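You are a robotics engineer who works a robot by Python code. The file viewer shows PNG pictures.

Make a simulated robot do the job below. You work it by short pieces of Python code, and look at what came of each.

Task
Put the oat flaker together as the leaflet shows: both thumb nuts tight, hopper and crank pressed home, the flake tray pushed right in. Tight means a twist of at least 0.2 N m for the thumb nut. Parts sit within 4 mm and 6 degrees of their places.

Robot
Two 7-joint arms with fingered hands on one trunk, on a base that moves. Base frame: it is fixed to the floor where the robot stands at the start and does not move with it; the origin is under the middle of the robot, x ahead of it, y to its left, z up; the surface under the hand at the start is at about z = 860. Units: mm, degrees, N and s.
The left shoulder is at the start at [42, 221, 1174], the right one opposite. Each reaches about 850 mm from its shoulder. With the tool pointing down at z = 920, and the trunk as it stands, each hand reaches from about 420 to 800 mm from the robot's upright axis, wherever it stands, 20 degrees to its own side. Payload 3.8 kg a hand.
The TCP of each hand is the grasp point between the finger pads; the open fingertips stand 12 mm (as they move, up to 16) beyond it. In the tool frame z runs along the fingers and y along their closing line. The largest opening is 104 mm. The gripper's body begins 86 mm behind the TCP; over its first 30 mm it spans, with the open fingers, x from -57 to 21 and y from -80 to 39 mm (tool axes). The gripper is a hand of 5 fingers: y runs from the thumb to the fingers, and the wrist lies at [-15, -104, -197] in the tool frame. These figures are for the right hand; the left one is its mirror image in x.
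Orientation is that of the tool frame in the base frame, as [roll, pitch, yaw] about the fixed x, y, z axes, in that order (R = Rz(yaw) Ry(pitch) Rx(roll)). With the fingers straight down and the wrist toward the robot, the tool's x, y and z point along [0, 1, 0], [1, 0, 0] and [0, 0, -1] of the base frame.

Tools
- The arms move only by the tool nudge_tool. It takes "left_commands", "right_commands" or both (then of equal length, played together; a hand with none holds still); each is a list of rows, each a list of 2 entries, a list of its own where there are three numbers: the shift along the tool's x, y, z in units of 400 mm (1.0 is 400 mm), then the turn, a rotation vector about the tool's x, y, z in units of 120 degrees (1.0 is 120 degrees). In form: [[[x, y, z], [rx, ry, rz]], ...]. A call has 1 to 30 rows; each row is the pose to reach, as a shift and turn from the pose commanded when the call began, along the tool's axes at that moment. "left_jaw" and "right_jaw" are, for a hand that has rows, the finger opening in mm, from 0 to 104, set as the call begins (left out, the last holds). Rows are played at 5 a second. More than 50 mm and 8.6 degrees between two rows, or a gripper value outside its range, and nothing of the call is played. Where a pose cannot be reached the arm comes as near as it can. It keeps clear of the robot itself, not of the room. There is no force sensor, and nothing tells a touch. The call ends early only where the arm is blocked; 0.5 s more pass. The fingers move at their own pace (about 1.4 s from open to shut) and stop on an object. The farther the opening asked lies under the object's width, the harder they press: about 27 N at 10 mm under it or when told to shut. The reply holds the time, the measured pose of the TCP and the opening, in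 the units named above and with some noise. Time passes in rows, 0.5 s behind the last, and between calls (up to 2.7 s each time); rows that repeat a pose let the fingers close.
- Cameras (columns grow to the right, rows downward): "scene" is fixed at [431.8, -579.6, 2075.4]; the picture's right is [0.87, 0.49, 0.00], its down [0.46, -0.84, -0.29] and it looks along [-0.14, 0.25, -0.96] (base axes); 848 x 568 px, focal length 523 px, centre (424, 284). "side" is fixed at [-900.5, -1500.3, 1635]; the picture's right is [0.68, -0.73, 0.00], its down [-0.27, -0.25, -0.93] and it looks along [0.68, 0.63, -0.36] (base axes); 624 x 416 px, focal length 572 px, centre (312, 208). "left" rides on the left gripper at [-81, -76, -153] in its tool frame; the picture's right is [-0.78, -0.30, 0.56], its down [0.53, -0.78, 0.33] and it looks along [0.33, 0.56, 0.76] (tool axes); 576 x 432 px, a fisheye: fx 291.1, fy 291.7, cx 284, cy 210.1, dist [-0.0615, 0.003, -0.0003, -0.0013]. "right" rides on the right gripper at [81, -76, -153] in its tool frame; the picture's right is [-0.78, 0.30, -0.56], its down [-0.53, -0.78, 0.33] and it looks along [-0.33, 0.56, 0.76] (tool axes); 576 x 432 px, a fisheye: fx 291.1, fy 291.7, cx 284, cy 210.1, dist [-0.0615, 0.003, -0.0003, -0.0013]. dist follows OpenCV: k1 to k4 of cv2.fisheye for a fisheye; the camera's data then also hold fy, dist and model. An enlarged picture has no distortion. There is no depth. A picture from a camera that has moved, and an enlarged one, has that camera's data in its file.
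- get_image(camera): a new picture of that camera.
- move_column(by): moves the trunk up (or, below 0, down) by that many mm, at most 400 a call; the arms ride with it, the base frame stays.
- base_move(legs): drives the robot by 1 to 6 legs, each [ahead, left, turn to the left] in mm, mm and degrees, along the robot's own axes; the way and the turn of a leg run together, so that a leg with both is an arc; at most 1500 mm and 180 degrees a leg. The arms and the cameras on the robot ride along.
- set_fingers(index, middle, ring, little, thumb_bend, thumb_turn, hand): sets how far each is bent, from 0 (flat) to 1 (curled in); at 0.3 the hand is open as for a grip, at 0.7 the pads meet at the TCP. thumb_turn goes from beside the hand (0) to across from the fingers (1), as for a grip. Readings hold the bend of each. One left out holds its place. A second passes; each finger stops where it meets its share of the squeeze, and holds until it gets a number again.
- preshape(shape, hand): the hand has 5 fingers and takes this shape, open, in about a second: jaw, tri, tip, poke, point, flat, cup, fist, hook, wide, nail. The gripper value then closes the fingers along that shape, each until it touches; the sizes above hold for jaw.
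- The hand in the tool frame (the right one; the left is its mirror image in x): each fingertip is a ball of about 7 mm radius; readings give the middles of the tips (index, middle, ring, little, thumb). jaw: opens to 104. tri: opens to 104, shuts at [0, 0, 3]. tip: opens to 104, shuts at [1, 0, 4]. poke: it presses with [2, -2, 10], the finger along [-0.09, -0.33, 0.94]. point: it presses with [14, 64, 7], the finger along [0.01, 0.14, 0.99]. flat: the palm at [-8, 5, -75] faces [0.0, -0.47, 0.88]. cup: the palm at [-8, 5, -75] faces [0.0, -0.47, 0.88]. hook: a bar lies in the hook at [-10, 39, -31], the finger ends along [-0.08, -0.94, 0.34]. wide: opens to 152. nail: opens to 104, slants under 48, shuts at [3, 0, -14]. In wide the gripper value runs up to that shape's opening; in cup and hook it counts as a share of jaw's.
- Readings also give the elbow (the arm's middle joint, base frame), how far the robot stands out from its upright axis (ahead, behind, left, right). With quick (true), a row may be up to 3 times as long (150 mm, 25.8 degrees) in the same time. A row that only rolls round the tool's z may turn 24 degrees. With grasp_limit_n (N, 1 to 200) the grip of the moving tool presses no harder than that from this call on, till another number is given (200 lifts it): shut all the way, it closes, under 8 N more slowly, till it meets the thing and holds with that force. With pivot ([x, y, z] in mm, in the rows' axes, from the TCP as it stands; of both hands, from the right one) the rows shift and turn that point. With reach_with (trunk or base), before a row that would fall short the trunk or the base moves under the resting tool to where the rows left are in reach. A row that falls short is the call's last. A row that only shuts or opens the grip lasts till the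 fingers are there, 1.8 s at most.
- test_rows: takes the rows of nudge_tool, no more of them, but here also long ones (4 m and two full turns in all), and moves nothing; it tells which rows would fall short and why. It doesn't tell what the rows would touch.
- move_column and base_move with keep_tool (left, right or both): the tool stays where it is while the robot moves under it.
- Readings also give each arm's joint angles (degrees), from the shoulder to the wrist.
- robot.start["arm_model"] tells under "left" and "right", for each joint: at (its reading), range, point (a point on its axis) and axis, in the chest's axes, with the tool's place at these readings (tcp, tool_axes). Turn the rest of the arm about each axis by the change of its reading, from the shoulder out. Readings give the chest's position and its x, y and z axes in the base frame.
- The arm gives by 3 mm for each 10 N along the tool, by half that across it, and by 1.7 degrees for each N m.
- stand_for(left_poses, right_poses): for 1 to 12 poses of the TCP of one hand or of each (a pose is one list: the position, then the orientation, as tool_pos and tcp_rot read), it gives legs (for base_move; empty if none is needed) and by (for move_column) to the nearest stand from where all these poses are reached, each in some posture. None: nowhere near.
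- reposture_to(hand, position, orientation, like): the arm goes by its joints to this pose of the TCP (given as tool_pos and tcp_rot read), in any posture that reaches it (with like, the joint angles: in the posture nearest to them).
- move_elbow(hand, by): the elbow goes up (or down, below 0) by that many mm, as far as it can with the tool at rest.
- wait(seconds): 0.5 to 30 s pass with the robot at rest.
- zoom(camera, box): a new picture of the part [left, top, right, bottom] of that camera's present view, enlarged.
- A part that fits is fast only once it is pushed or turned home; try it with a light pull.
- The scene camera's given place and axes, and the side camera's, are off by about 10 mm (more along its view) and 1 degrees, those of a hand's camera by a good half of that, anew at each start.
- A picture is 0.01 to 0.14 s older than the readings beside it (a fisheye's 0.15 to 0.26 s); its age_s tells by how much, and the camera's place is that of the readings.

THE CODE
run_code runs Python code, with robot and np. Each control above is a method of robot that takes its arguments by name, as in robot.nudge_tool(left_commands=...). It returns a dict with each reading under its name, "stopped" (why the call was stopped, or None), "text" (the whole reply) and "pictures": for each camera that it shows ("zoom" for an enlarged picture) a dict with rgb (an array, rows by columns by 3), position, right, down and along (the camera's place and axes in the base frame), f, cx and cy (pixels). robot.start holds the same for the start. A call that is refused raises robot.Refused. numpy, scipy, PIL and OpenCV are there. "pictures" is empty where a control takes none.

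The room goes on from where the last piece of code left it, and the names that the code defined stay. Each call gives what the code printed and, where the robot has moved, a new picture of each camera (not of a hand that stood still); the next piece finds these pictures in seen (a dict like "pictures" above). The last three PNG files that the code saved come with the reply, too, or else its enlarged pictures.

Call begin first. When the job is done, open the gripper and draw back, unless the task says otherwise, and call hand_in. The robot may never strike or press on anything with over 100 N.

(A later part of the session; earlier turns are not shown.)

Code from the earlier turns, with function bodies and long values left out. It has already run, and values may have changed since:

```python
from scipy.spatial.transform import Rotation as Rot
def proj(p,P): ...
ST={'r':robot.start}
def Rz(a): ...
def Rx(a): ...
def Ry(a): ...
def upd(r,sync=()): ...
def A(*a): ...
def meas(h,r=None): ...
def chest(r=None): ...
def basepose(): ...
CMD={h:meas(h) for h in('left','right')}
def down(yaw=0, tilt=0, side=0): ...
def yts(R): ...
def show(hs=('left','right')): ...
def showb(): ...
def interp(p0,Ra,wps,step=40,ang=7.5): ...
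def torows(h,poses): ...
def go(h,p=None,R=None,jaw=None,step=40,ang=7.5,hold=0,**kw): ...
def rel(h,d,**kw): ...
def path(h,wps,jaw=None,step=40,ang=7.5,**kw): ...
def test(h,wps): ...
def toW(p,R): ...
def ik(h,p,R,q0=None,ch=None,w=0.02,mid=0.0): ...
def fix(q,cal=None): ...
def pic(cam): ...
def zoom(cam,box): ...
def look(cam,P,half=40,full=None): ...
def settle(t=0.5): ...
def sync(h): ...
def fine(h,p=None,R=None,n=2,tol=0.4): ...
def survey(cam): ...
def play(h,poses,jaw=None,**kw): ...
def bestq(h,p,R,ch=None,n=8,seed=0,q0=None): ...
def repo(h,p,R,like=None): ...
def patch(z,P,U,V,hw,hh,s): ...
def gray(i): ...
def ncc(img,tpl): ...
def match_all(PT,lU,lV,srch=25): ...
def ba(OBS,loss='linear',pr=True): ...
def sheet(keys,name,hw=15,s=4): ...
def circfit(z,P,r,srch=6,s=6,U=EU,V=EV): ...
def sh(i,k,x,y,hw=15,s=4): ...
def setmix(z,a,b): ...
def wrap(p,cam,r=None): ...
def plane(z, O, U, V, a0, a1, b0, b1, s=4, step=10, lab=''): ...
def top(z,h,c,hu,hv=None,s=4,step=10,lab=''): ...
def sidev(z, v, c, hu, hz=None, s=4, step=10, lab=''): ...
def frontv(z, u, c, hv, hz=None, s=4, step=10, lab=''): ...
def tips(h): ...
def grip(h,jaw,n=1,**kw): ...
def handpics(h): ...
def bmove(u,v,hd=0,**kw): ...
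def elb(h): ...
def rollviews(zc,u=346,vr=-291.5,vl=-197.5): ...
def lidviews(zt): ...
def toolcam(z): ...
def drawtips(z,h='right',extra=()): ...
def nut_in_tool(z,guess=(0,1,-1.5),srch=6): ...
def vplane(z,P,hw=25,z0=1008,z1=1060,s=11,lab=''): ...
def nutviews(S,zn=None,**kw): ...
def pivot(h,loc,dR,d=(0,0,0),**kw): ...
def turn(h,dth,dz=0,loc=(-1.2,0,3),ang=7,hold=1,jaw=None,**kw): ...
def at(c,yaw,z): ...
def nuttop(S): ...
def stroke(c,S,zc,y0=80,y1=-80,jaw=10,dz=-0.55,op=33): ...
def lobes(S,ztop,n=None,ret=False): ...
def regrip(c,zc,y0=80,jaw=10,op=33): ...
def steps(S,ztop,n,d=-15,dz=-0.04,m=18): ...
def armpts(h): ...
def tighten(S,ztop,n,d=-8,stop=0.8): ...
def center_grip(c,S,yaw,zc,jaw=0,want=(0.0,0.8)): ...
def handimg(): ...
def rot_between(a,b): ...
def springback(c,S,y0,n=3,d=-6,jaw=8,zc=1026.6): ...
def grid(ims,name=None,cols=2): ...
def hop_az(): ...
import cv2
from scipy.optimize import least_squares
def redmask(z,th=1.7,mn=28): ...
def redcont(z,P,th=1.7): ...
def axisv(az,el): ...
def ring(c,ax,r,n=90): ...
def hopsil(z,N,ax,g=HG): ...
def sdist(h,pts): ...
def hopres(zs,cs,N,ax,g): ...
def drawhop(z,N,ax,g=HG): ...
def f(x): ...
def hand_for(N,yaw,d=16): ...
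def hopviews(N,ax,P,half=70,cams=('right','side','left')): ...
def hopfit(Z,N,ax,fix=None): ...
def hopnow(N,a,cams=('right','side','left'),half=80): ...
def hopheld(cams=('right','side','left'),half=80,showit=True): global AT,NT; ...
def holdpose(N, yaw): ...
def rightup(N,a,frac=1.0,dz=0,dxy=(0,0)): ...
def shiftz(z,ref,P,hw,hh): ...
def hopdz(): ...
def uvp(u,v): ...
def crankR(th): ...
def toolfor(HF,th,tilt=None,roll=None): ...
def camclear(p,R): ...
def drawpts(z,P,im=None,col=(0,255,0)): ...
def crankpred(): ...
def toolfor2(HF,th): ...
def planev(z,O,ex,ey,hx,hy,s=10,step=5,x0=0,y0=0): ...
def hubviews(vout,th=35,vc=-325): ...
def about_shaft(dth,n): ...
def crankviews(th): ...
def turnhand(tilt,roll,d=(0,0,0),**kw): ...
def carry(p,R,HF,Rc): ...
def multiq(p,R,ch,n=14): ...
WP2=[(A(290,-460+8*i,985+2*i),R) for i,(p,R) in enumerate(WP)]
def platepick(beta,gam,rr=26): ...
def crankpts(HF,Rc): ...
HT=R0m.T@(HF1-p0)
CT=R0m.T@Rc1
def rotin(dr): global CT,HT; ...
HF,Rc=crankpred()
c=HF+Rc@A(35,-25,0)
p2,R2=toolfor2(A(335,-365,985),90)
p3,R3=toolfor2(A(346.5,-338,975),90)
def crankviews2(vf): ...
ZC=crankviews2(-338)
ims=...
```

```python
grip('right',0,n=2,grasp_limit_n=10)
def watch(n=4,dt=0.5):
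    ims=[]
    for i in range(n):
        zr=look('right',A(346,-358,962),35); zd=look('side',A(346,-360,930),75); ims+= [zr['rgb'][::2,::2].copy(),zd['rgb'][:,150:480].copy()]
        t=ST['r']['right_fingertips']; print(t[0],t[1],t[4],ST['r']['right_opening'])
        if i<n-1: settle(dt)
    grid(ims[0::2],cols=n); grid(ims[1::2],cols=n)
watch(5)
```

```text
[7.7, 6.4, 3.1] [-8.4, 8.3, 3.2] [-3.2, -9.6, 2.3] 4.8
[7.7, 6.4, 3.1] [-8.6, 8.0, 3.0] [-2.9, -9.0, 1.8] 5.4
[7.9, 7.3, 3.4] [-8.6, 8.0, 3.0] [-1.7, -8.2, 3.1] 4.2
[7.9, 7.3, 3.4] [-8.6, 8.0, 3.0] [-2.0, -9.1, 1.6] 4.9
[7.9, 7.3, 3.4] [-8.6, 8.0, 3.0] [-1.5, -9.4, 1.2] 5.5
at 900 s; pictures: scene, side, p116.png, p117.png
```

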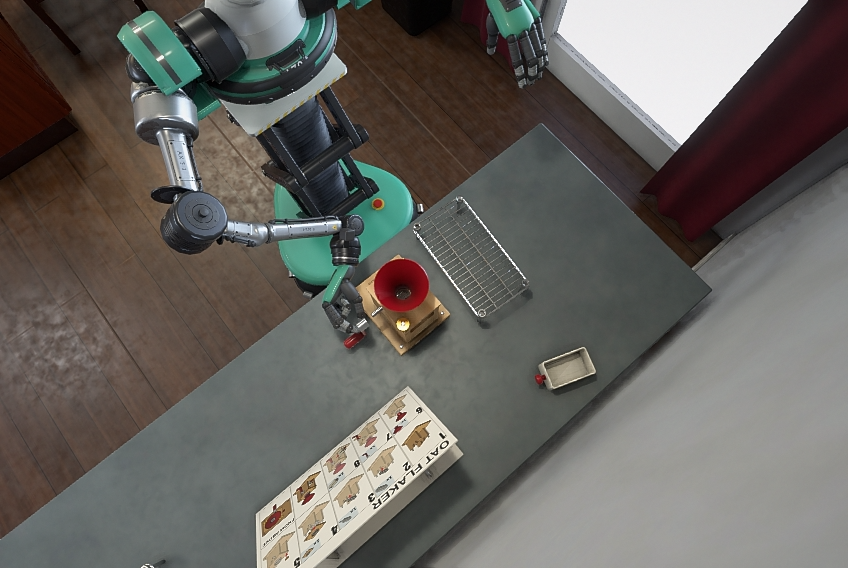

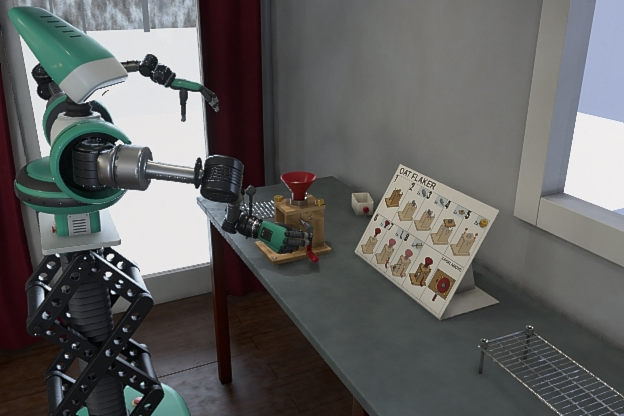

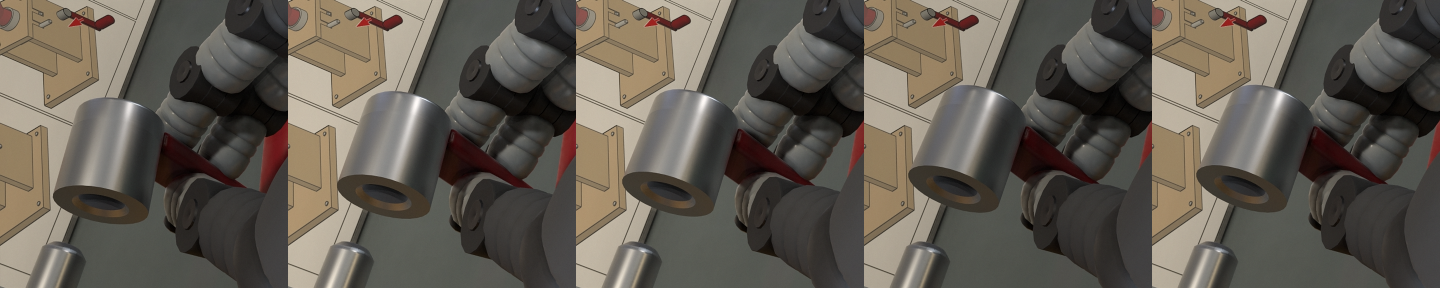

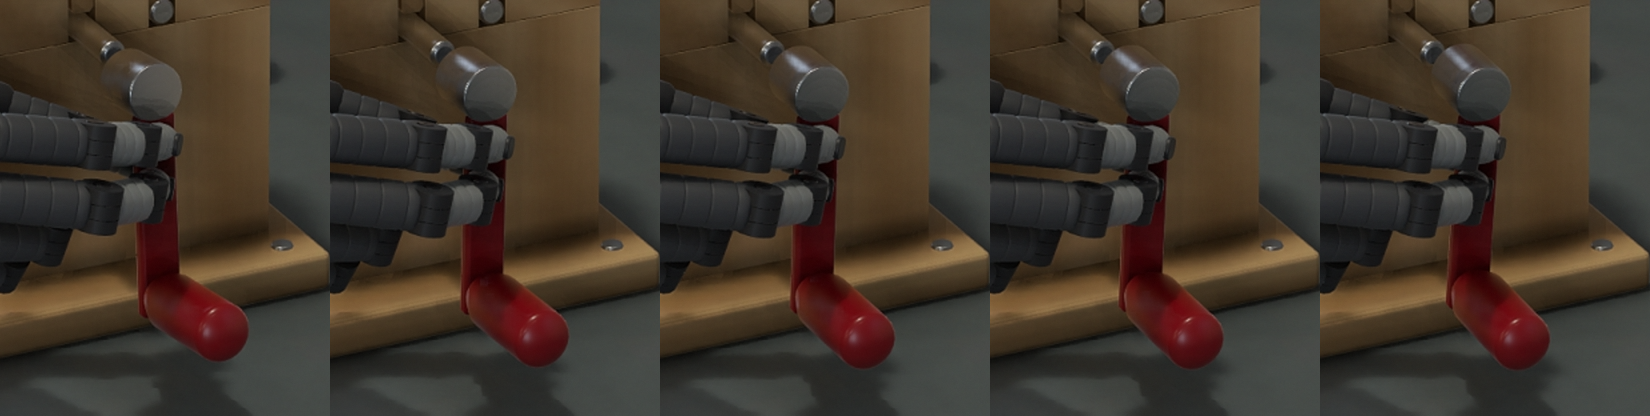

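```python
from scipy.ndimage import map_coordinates
HL=22.4
def cyl_sil(cam,c0,c1,ax,r,n_side=6,n_end=12,ends=(True,True)):
    # 3D sample points on outline of a cylinder c0->c1 with 3D outward offsets
    out=[]; v=cam-(c0+c1)/2; vp=v-ax*(v@ax); d=np.linalg.norm(vp); e1=vp/d; e2=np.cross(ax,e1)
    ph=np.arccos(r/d)
    for s in (1,-1):
        n=np.cos(ph)*e1+s*np.sin(ph)*e2
        for t in np.linspace(0.12,0.88,n_side): out.append((c0+(c1-c0)*t+r*n,ax))
    for c,sg,use in ((c0,c0-c1,ends[0]),(c1,c1-c0,ends[1])):
        if not use: continue
        facing=(cam-c)@sg>0
        ang=np.linspace(ph+0.2,2*np.pi-ph-0.2,n_end) if facing else np.linspace(-ph+0.2,ph-0.2,n_end)
        for t in ang: out.append((c+r*(np.cos(t)*e1+np.sin(t)*e2),-np.sin(t)*e1+np.cos(t)*e2))
    return out
def crankmodel(z,HF,Rc):
    r,a=Rc[:,0],Rc[:,1]; cam=np.array(z['position'])
    o=cyl_sil(cam,HF,HF-HL*a,a,11.05)
    if z['cam']!='right':
        o+=cyl_sil(cam,HF+79*r-32*a,HF+79*r-67*a,a,10.9,n_side=10,ends=(False,False))
    P=np.array([x[0] for x in o]); T=np.array([x[1] for x in o]); uv=proj(z,P); t=proj(z,P+T*0.1)-uv; t/=np.linalg.norm(t,axis=1)[:,None]
    return uv,np.stack([-t[:,1],t[:,0]],1)
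def crankfit(Z,HF,Rc,rngs=(4,3,2,1.2,0.8)):
    ims=[cv2.GaussianBlur(np.sqrt(z['rgb'].astype(np.float32)+4),(0,0),1.2) for z in Z]
    for rg in rngs:
        obs=[]
        for z,im in zip(Z,ims):
            uv,n=crankmodel(z,HF,Rc); mm=np.linalg.norm(HF-z['position'])/z['f']; s=np.linspace(-rg,rg,41)/mm
            S=uv[:,None,:]+n[:,None,:]*s[None,:,None]
            V=np.stack([map_coordinates(im[...,k],[S[...,1],S[...,0]],order=1,mode='nearest') for k in range(3)],-1)
            G=np.linalg.norm(np.gradient(V,s,axis=1),axis=2); G2=G*np.exp(-0.5*(np.linspace(-1,1,41)/0.9)**2)
            k=G2.argmax(1); w=np.clip(G[np.arange(len(k)),k]/0.15,0,1)*((k>0)&(k<40))
            obs.append((uv+n*s[k][:,None],n,w,mm))
        c=HF+Rc@A(0,-11,0)
        def mk(x):
            M=Rot.from_rotvec(np.radians(x[3:])).as_matrix(); return c+x[:3]+M@(HF-c),M@Rc
        def f(y):
            x=y-50; h,R=mk(x)
            return np.concatenate([((crankmodel(z,h,R)[0]-o[0])*o[1]).sum(1)*o[2]*o[3] for z,o in zip(Z,obs)]+[0.02*x])
        s_=least_squares(f,np.full(6,50.),loss='cauchy',f_scale=rg/5,diff_step=1e-4); HF,Rc=mk(s_.x-50)
    r,a=Rc[:,0],Rc[:,1]
    print('HF',HF.round(1),'yaw',round(np.degrees(np.arctan2(-a[0],a[1])),1),'pitch',round(np.degrees(np.arcsin(a[2])),1),'swing',round(np.degrees(np.arctan2(r[0],-r[2])),1),'inl',round((np.abs(s_.fun)<0.3).mean(),2))
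    return HF,Rc
def cranknow(HF,Rc,showit=True,rngs=(4,3,2,1.2,0.8)):
    c=HF+Rc@A(40,-28,0)
    Z=[look('scene',c,62),look('side',c,70)]
    HF,Rc=crankfit(Z,HF,Rc,rngs)
    if showit:
        zr=look('right',HF+A(0,0,-5),40)
        grid([drawpts(z,crankpts(HF,Rc)) for z in Z]+[zr['rgb'][::2,::2].repeat(1,0).copy()],cols=3)
    return HF,Rc
HF,Rc=crankpred(); HF=HF+A(0,-2,0)
HF,Rc=cranknow(HF,Rc,rngs=(6,5,4,3,2,1.2,0.8))
```

```text
HF [ 348.5 -336.3  974. ] yaw -1.2 pitch 0.9 swing -2.7 inl 0.94
at 900 s; pictures: none, as the robot has not moved
```

```python
def cranknow(HF,Rc,showit=True,rngs=(4,3,2,1.2,0.8)):
    c=HF+Rc@A(40,-28,0)
    Z=[look('scene',c,62),look('side',c,70)]
    HF,Rc=crankfit(Z,HF,Rc,rngs)
    if showit:
        ims=[]
        for z in Z:
            im=z['rgb'].copy()
            for p in crankmodel(z,HF,Rc)[0]: cv2.circle(im,(int(round(p[0])),int(round(p[1]))),1,(0,255,0),-1)
            ims.append(im)
        zr=look('right',HF+A(0,0,-5),45)
        grid(ims+([zr['rgb']] if zr is not None else []),cols=2)
    return HF,Rc
for i in range(3):
    settle(0.5); HF,Rc=cranknow(HF,Rc,showit=(i==2))
tips('right')
```

```text
HF [ 348.5 -336.6  974.2] yaw -1.3 pitch 1.5 swing -2.8 inl 0.97
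HF [ 348.5 -336.6  974.2] yaw -1.3 pitch 1.4 swing -2.8 inl 0.97
HF [ 349.  -337.3  975.1] yaw -1.4 pitch 3.5 swing -3.4 inl 0.89
right tri open 5.6 bend [0.7, 0.7, 1.0, 1.0, 0.68, 1.0] tips [[7.9, 7.3, 3.4], [-8.6, 8.0, 3.0], [-25.4, -4.3, -65.1], [-37.1, -5.5, -69.7], [0.2, -9.2, 2.3]]
at 902 s; pictures: scene, side, p119.png
```

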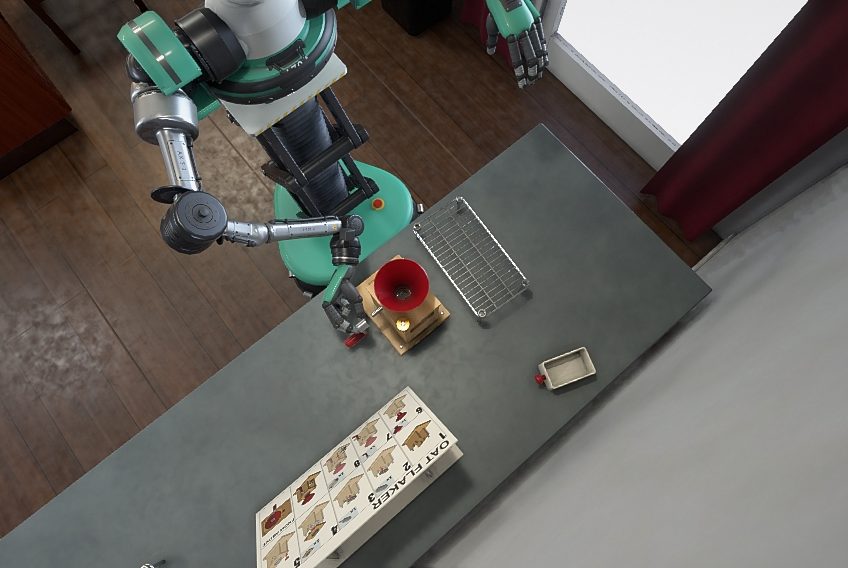

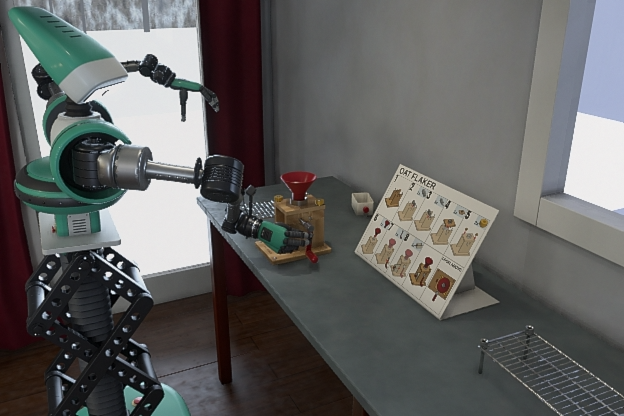

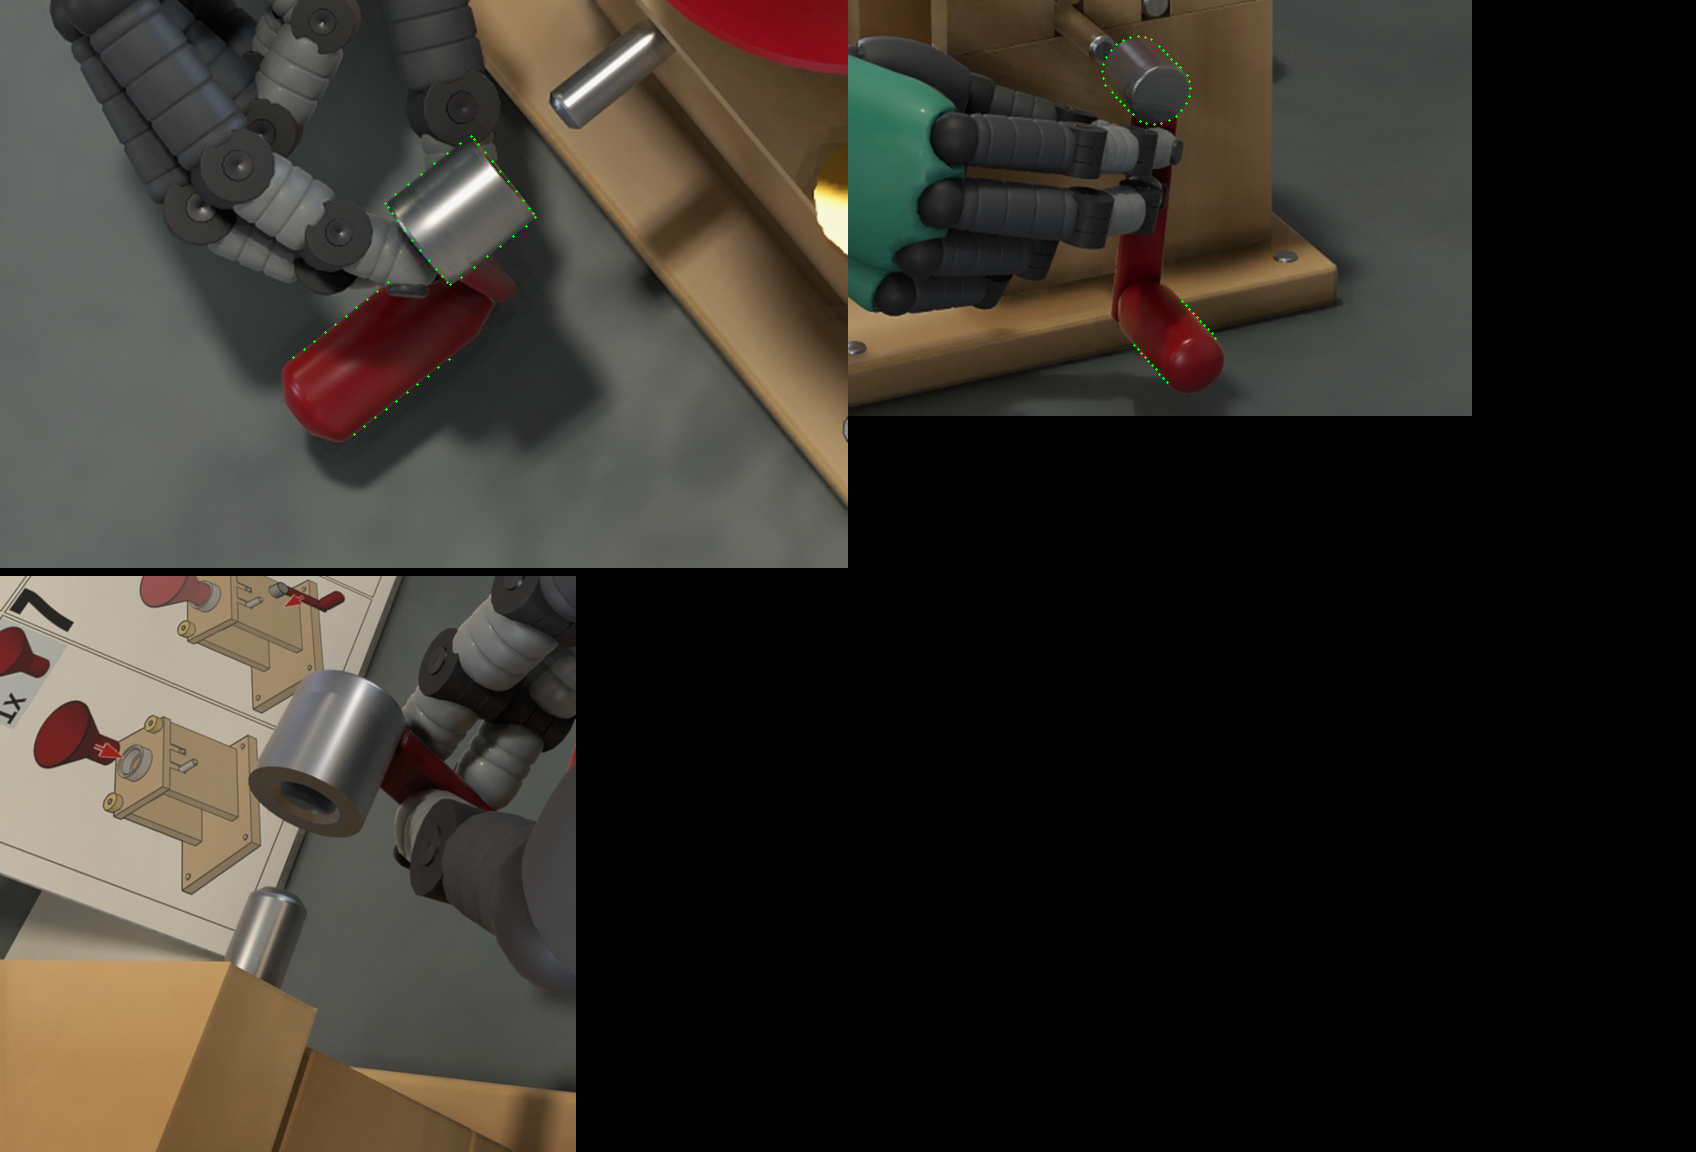

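```python
def crankRt(yaw=0,pitch=0,swing=0): return Rz(yaw)@Rx(pitch)@Ry(90-swing)
def servo(HFt,Rt,gp=1.0,gr=1.0,step=3,showit=False):
    global HF,Rc
    w=Rot.from_matrix(Rt@Rc.T).as_rotvec()*gr; M=Rot.from_rotvec(w).as_matrix(); d=(np.array(HFt)-HF)*gp
    p,R=CMD['right']; go('right',HF+d+M@(p-HF),M@R,step=step,ang=2.5,hold=1)
    HF,Rc=cranknow(HF+d,M@Rc,showit=showit)
HF,Rc=cranknow(HF,Rc,showit=False)
Rt=crankRt(4,1,-10)
servo(A(346.0,-327,974.8),Rt)
servo(A(346.0,-323.5,974.8),Rt,gr=0.7)
servo(A(346.0,-322.5,974.8),Rt,gr=0.5,showit=True); show('right'); tips('right')
zs=look('scene',A(320,-315,965),50); grid([top(zs,962,(322,-315),45,35,s=8,step=5)],cols=1)
```

```text
HF [ 348.9 -337.4  975.1] yaw -1.3 pitch 3.6 swing -3.5 inl 0.86
HF [ 347.  -328.3  976.6] yaw 2.8 pitch 3.4 swing -10.1 inl 0.89
HF [ 345.4 -322.5  974. ] yaw 3.9 pitch -0.1 swing -8.9 inl 0.91
HF [ 345.9 -322.2  973.9] yaw 3.9 pitch -0.1 swing -9.0 inl 0.9
right pos [ 338.  -342.6  949.8] yts [-87.3   4.3  67.2] open 5.6 err [ 1.8  2.  -0.5] [-0.2 -0.2 -0.1] q [92, 31, -130, 103, 16, -98, -153]
right tri open 5.6 bend [0.7, 0.7, 1.0, 1.0, 0.68, 1.0] tips [[9.7, 8.2, 3.6], [-8.4, 6.9, 2.8], [-25.4, -4.3, -65.1], [-37.1, -5.5, -69.7], [1.4, -8.8, 1.9]]
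at 904 s; pictures: scene, right, side, p120.png, p121.png
```

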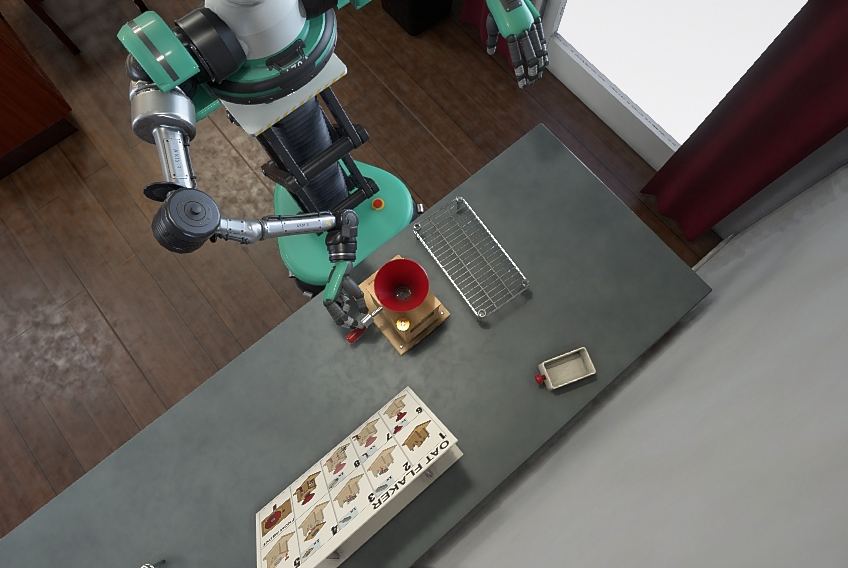

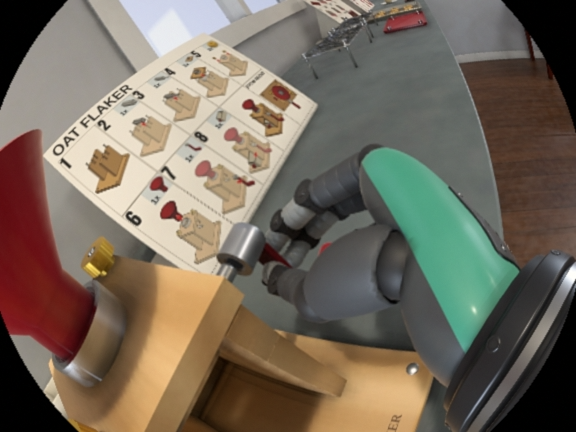

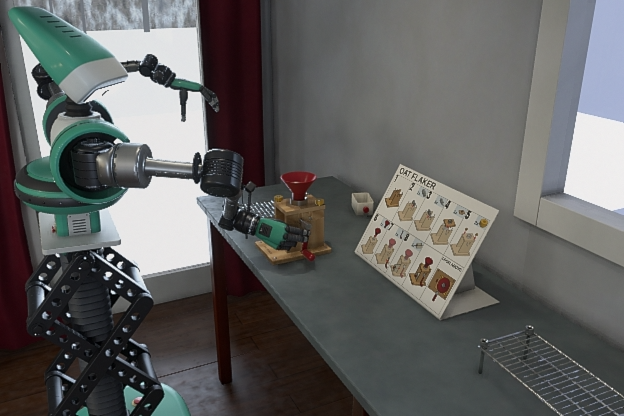

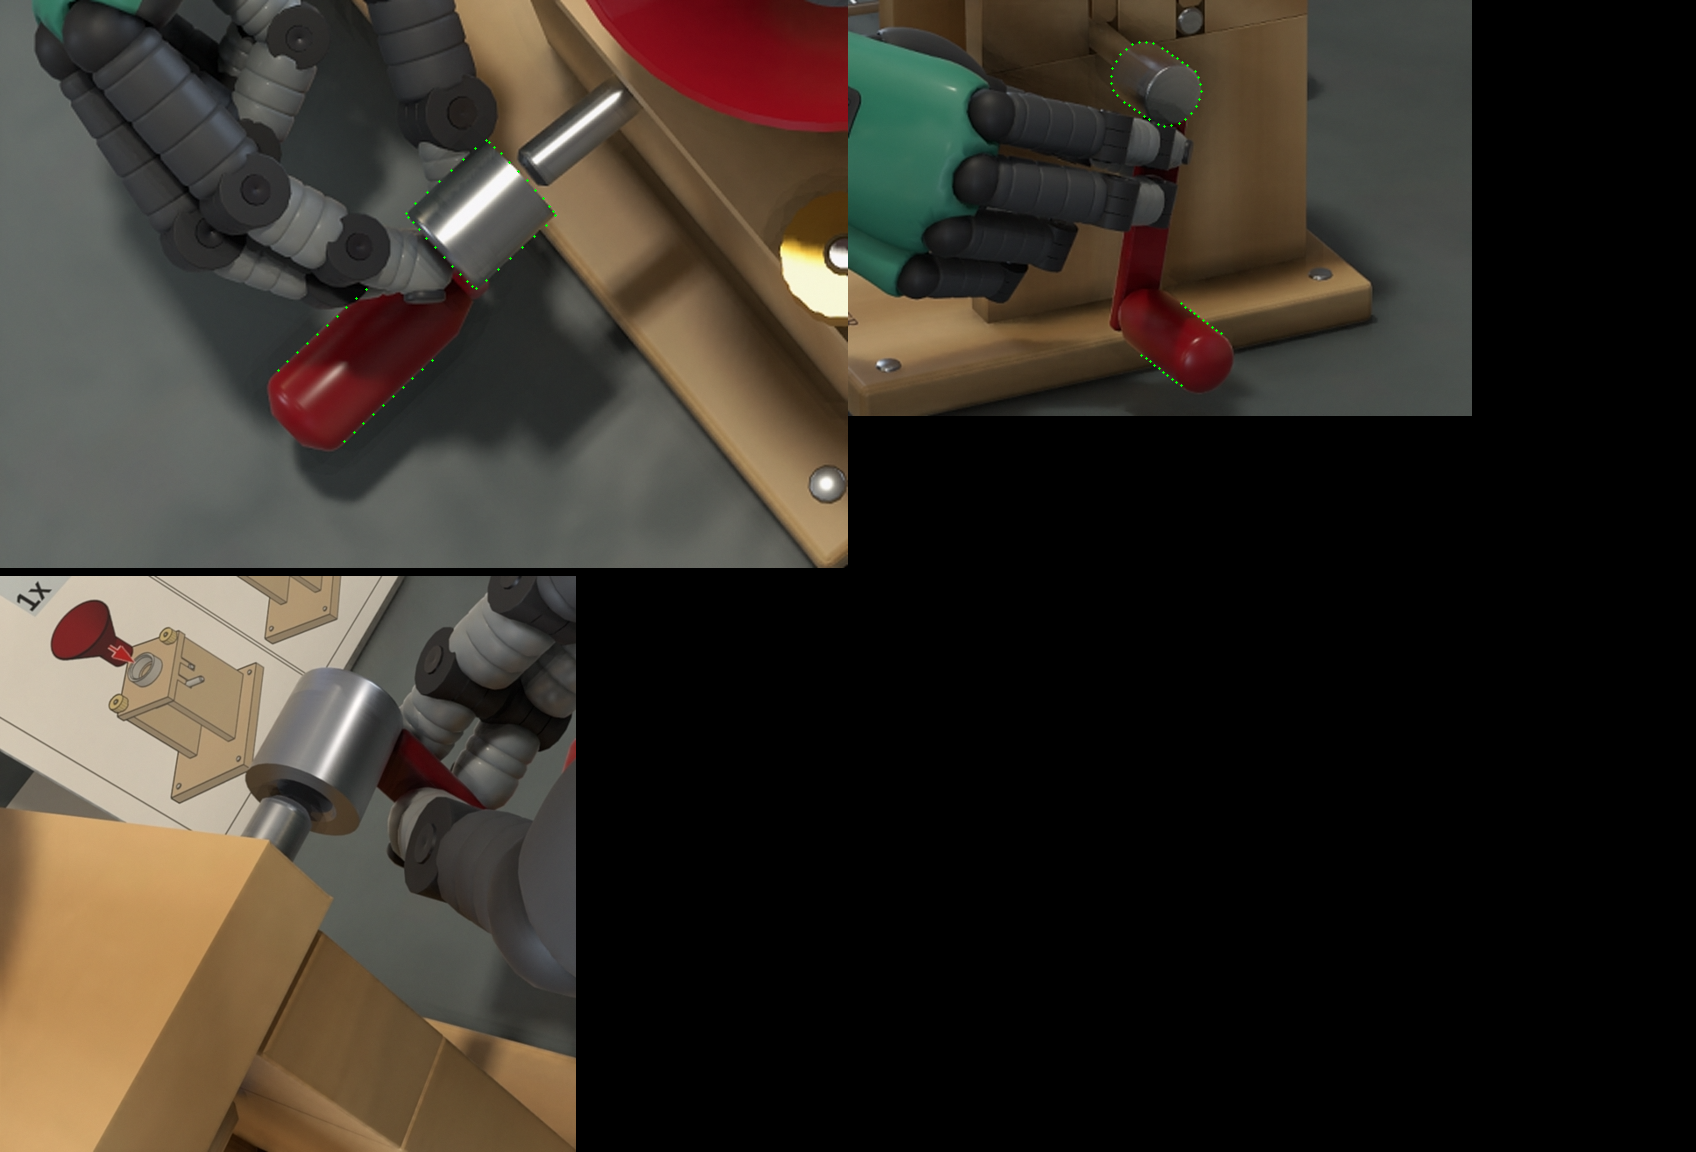

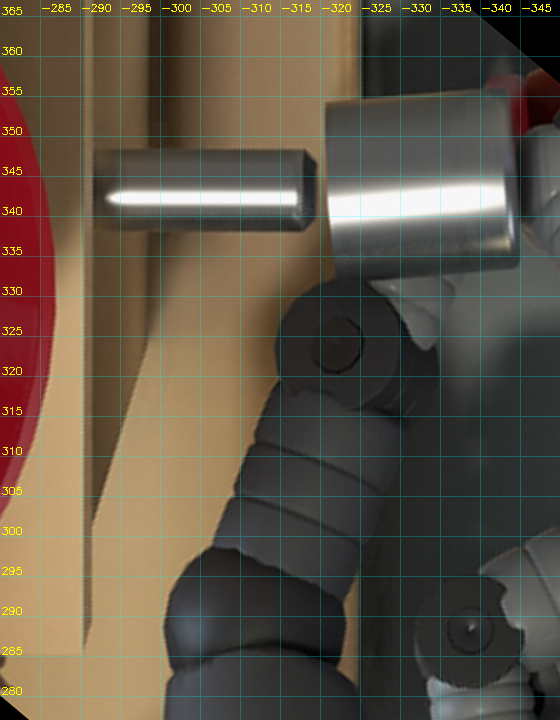

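```python
HF,Rc=cranknow(HF,Rc,showit=False)
for k in range(3):
    v0=HF[1]
    servo(A(346.3,HF[1]+4,974.7),crankRt(3,0,-9),gp=1.0,gr=0.0,step=2)
    show('right')
    if HF[1]-v0<1.5: break
HF,Rc=cranknow(HF,Rc); tips('right')
zs=look('scene',A(320,-315,965),50); grid([top(zs,962,(322,-315),45,35,s=8,step=5)],cols=1)
```

```text
HF [ 345.9 -322.2  974. ] yaw 3.9 pitch 0.0 swing -9.0 inl 0.9
HF [ 346.  -318.8  975.4] yaw 4.1 pitch 0.5 swing -9.0 inl 0.82
right pos [ 336.1 -338.2  951.4] yts [-87.1   4.3  67.2] open 5.6 err [-0.5  2.4  0.3] [-0.2 -0.2  0.1] q [92, 30, -130, 103, 16, -98, -153]
HF [ 346.  -314.8  974.4] yaw 3.8 pitch 0.5 swing -8.9 inl 0.9
right pos [ 337.4 -335.8  950.3] yts [-87.1   4.3  67.3] open 5.6 err [ 0.4  0.9 -0.1] [-0.2 -0.3  0.2] q [92, 30, -130, 102, 16, -99, -153]
HF [ 346.  -311.3  974.5] yaw 4.2 pitch 0.2 swing -8.3 inl 0.89
right pos [ 338.3 -332.   950.5] yts [-87.1   4.3  67.3] open 5.6 err [ 1.   0.6 -0.2] [-0.2 -0.3  0.2] q [92, 29, -129, 102, 16, -99, -153]
HF [ 346.  -311.4  974.6] yaw 4.4 pitch 0.4 swing -8.4 inl 0.89
right tri open 5.6 bend [0.7, 0.7, 1.0, 1.0, 0.68, 1.0] tips [[9.7, 8.2, 3.6], [-8.4, 6.9, 2.8], [-25.4, -4.3, -65.1], [-37.1, -5.5, -69.7], [1.4, -8.8, 1.9]]
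at 907 s; pictures: scene, right, side, p122.png, p123.png
```

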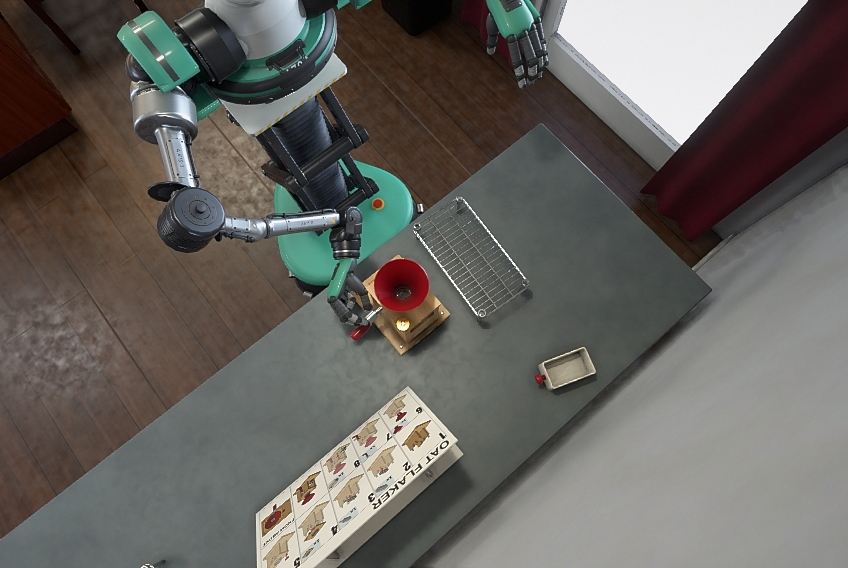

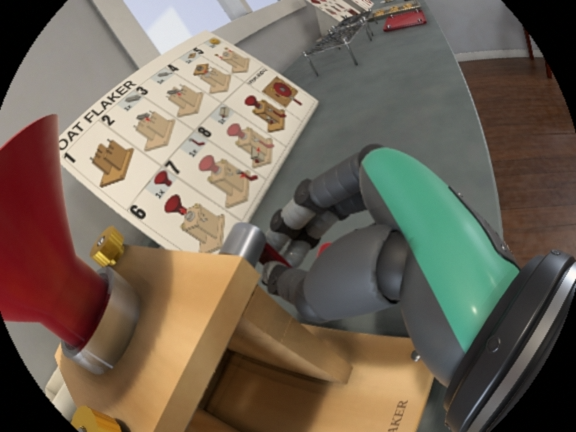

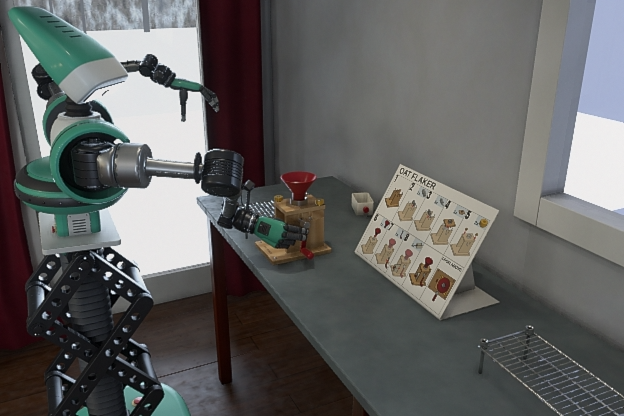

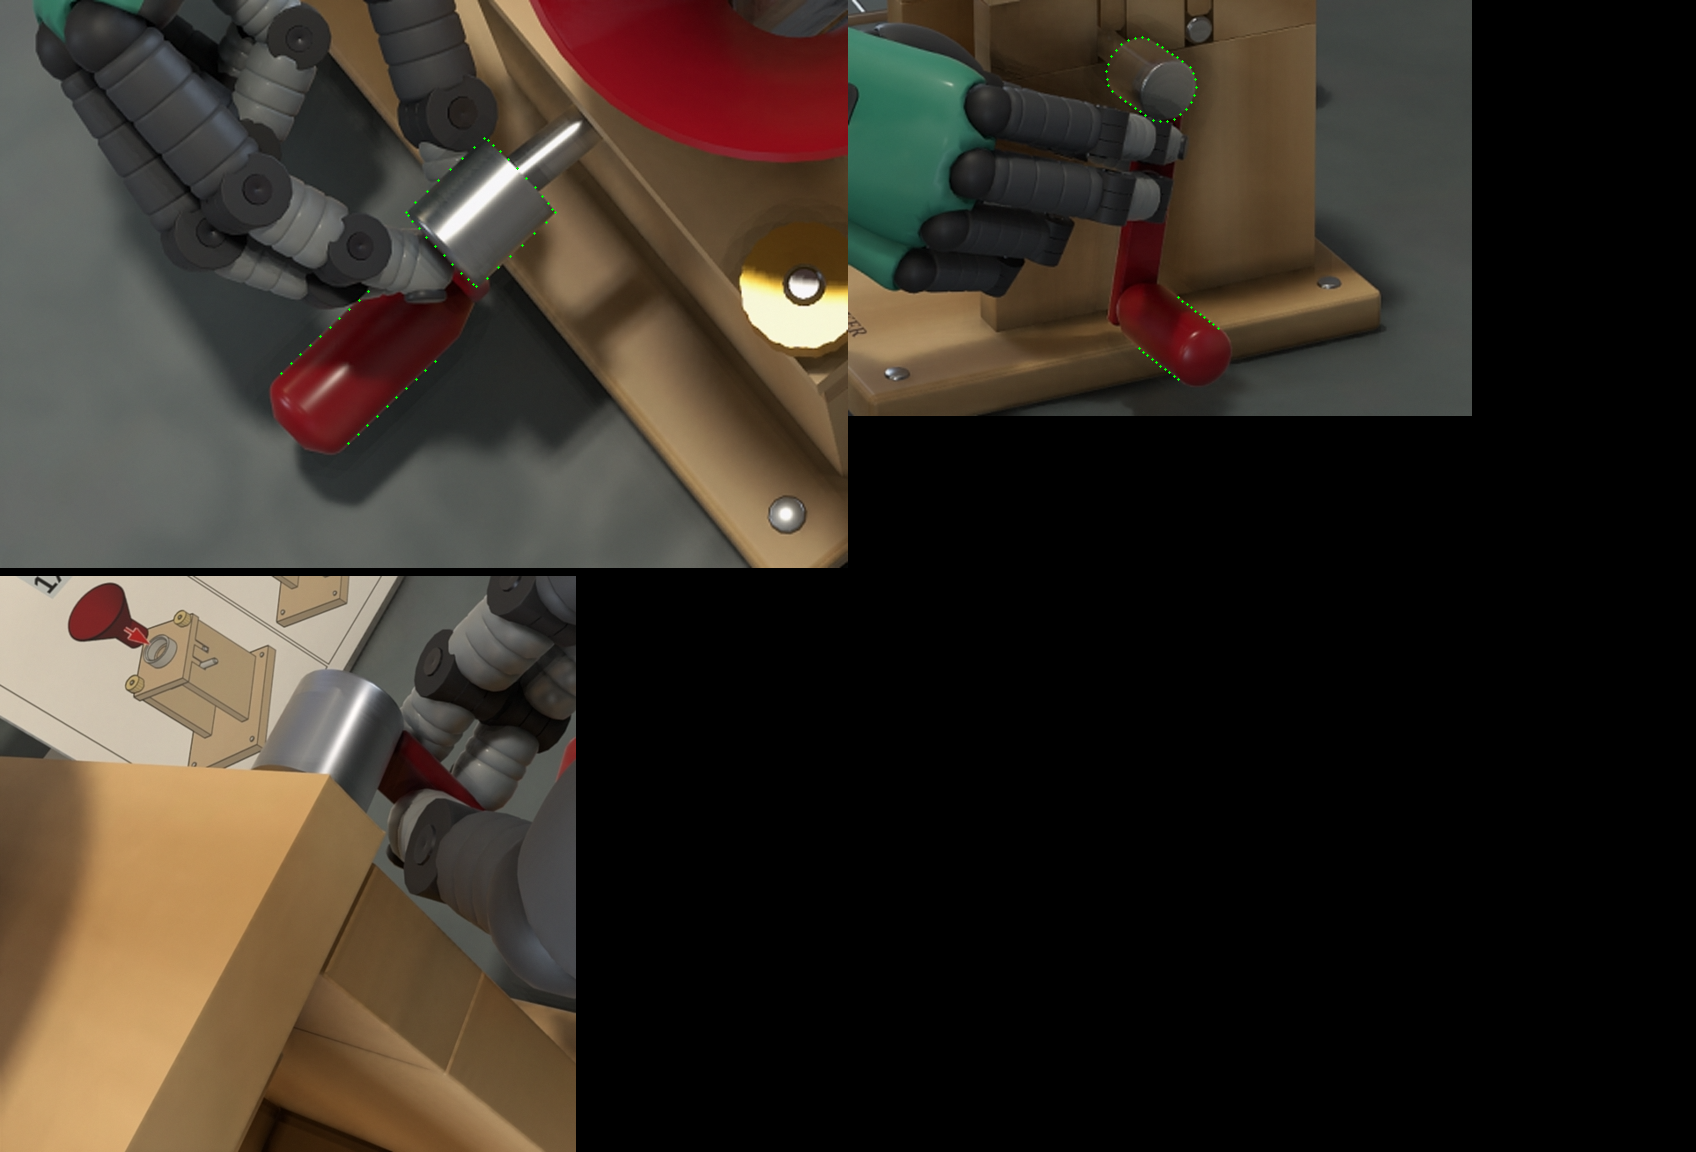

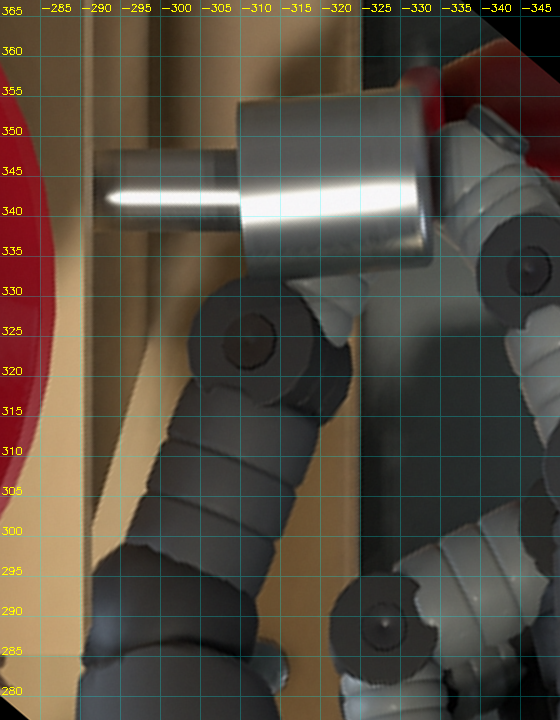

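```python
for k in range(3):
    v0=HF[1]
    pivot('right',(0,0,3),Rz(5),d=(0,0,0),step=2,ang=1.5)
    rel('right',(0,2,0),step=1,hold=1)
    HF,Rc=cranknow(HF+A(0,1.5,0),Rc,showit=False); show('right'); tips('right')
    if HF[1]-v0<0.3 or abs(np.degrees(np.arctan2(-Rc[0,1],Rc[1,1])))>9: break
HF,Rc=cranknow(HF,Rc)
zs=look('scene',A(320,-315,965),50); grid([top(zs,962,(322,-315),45,35,s=8,step=5)],cols=1)
```

```text
HF [ 346.2 -310.   975. ] yaw 6.0 pitch 1.6 swing -8.1 inl 0.9
right pos [ 338.5 -331.2  950.9] yts [-82.5   4.2  67.2] open 4.8 err [ 1.2 -0.3  0.2] [ 0.  -0.1 -0.2] q [93, 31, -132, 105, 13, -95, -154]
right tri open 4.8 bend [0.7, 0.7, 1.0, 1.0, 0.68, 1.0] tips [[9.4, 9.0, 2.9], [-8.9, 6.4, 4.6], [-25.4, -4.3, -65.1], [-37.1, -5.5, -69.7], [1.4, -8.8, 1.9]]
HF [ 346.7 -308.5  975. ] yaw 5.4 pitch 2.1 swing -9.1 inl 0.84
right pos [ 336.7 -327.3  951. ] yts [-77.6   3.9  67. ] open 2.4 err [-0.7  1.8  0.3] [ 0.2  0.1 -0.3] q [95, 33, -134, 107, 9, -91, -154]
right tri open 2.4 bend [0.68, 0.7, 1.0, 1.0, 0.69, 1.0] tips [[7.4, 9.4, 4.1], [-8.9, 6.4, 4.6], [-25.4, -4.3, -65.1], [-37.1, -5.5, -69.7], [1.6, -7.7, 3.5]]
HF [ 346.5 -307.8  975.1] yaw 6.4 pitch 3.1 swing -9.6 inl 0.83
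right pos [ 337.5 -326.8  950.2] yts [-72.8   4.1  67.3] open 3.0 err [ 0.2  0.5 -0.5] [ 0.2 -0.3 -0.5] q [97, 35, -136, 108, 4, -87, -154]
right tri open 3.0 bend [0.68, 0.7, 1.0, 1.0, 0.69, 1.0] tips [[7.4, 9.4, 4.1], [-8.9, 6.4, 4.6], [-25.4, -4.3, -65.1], [-37.1, -5.5, -69.7], [1.0, -9.5, 3.0]]
HF [ 346.5 -308.   975.1] yaw 6.3 pitch 3.0 swing -9.5 inl 0.81
at 913 s; pictures: scene, right, side, p124.png, p125.png
```

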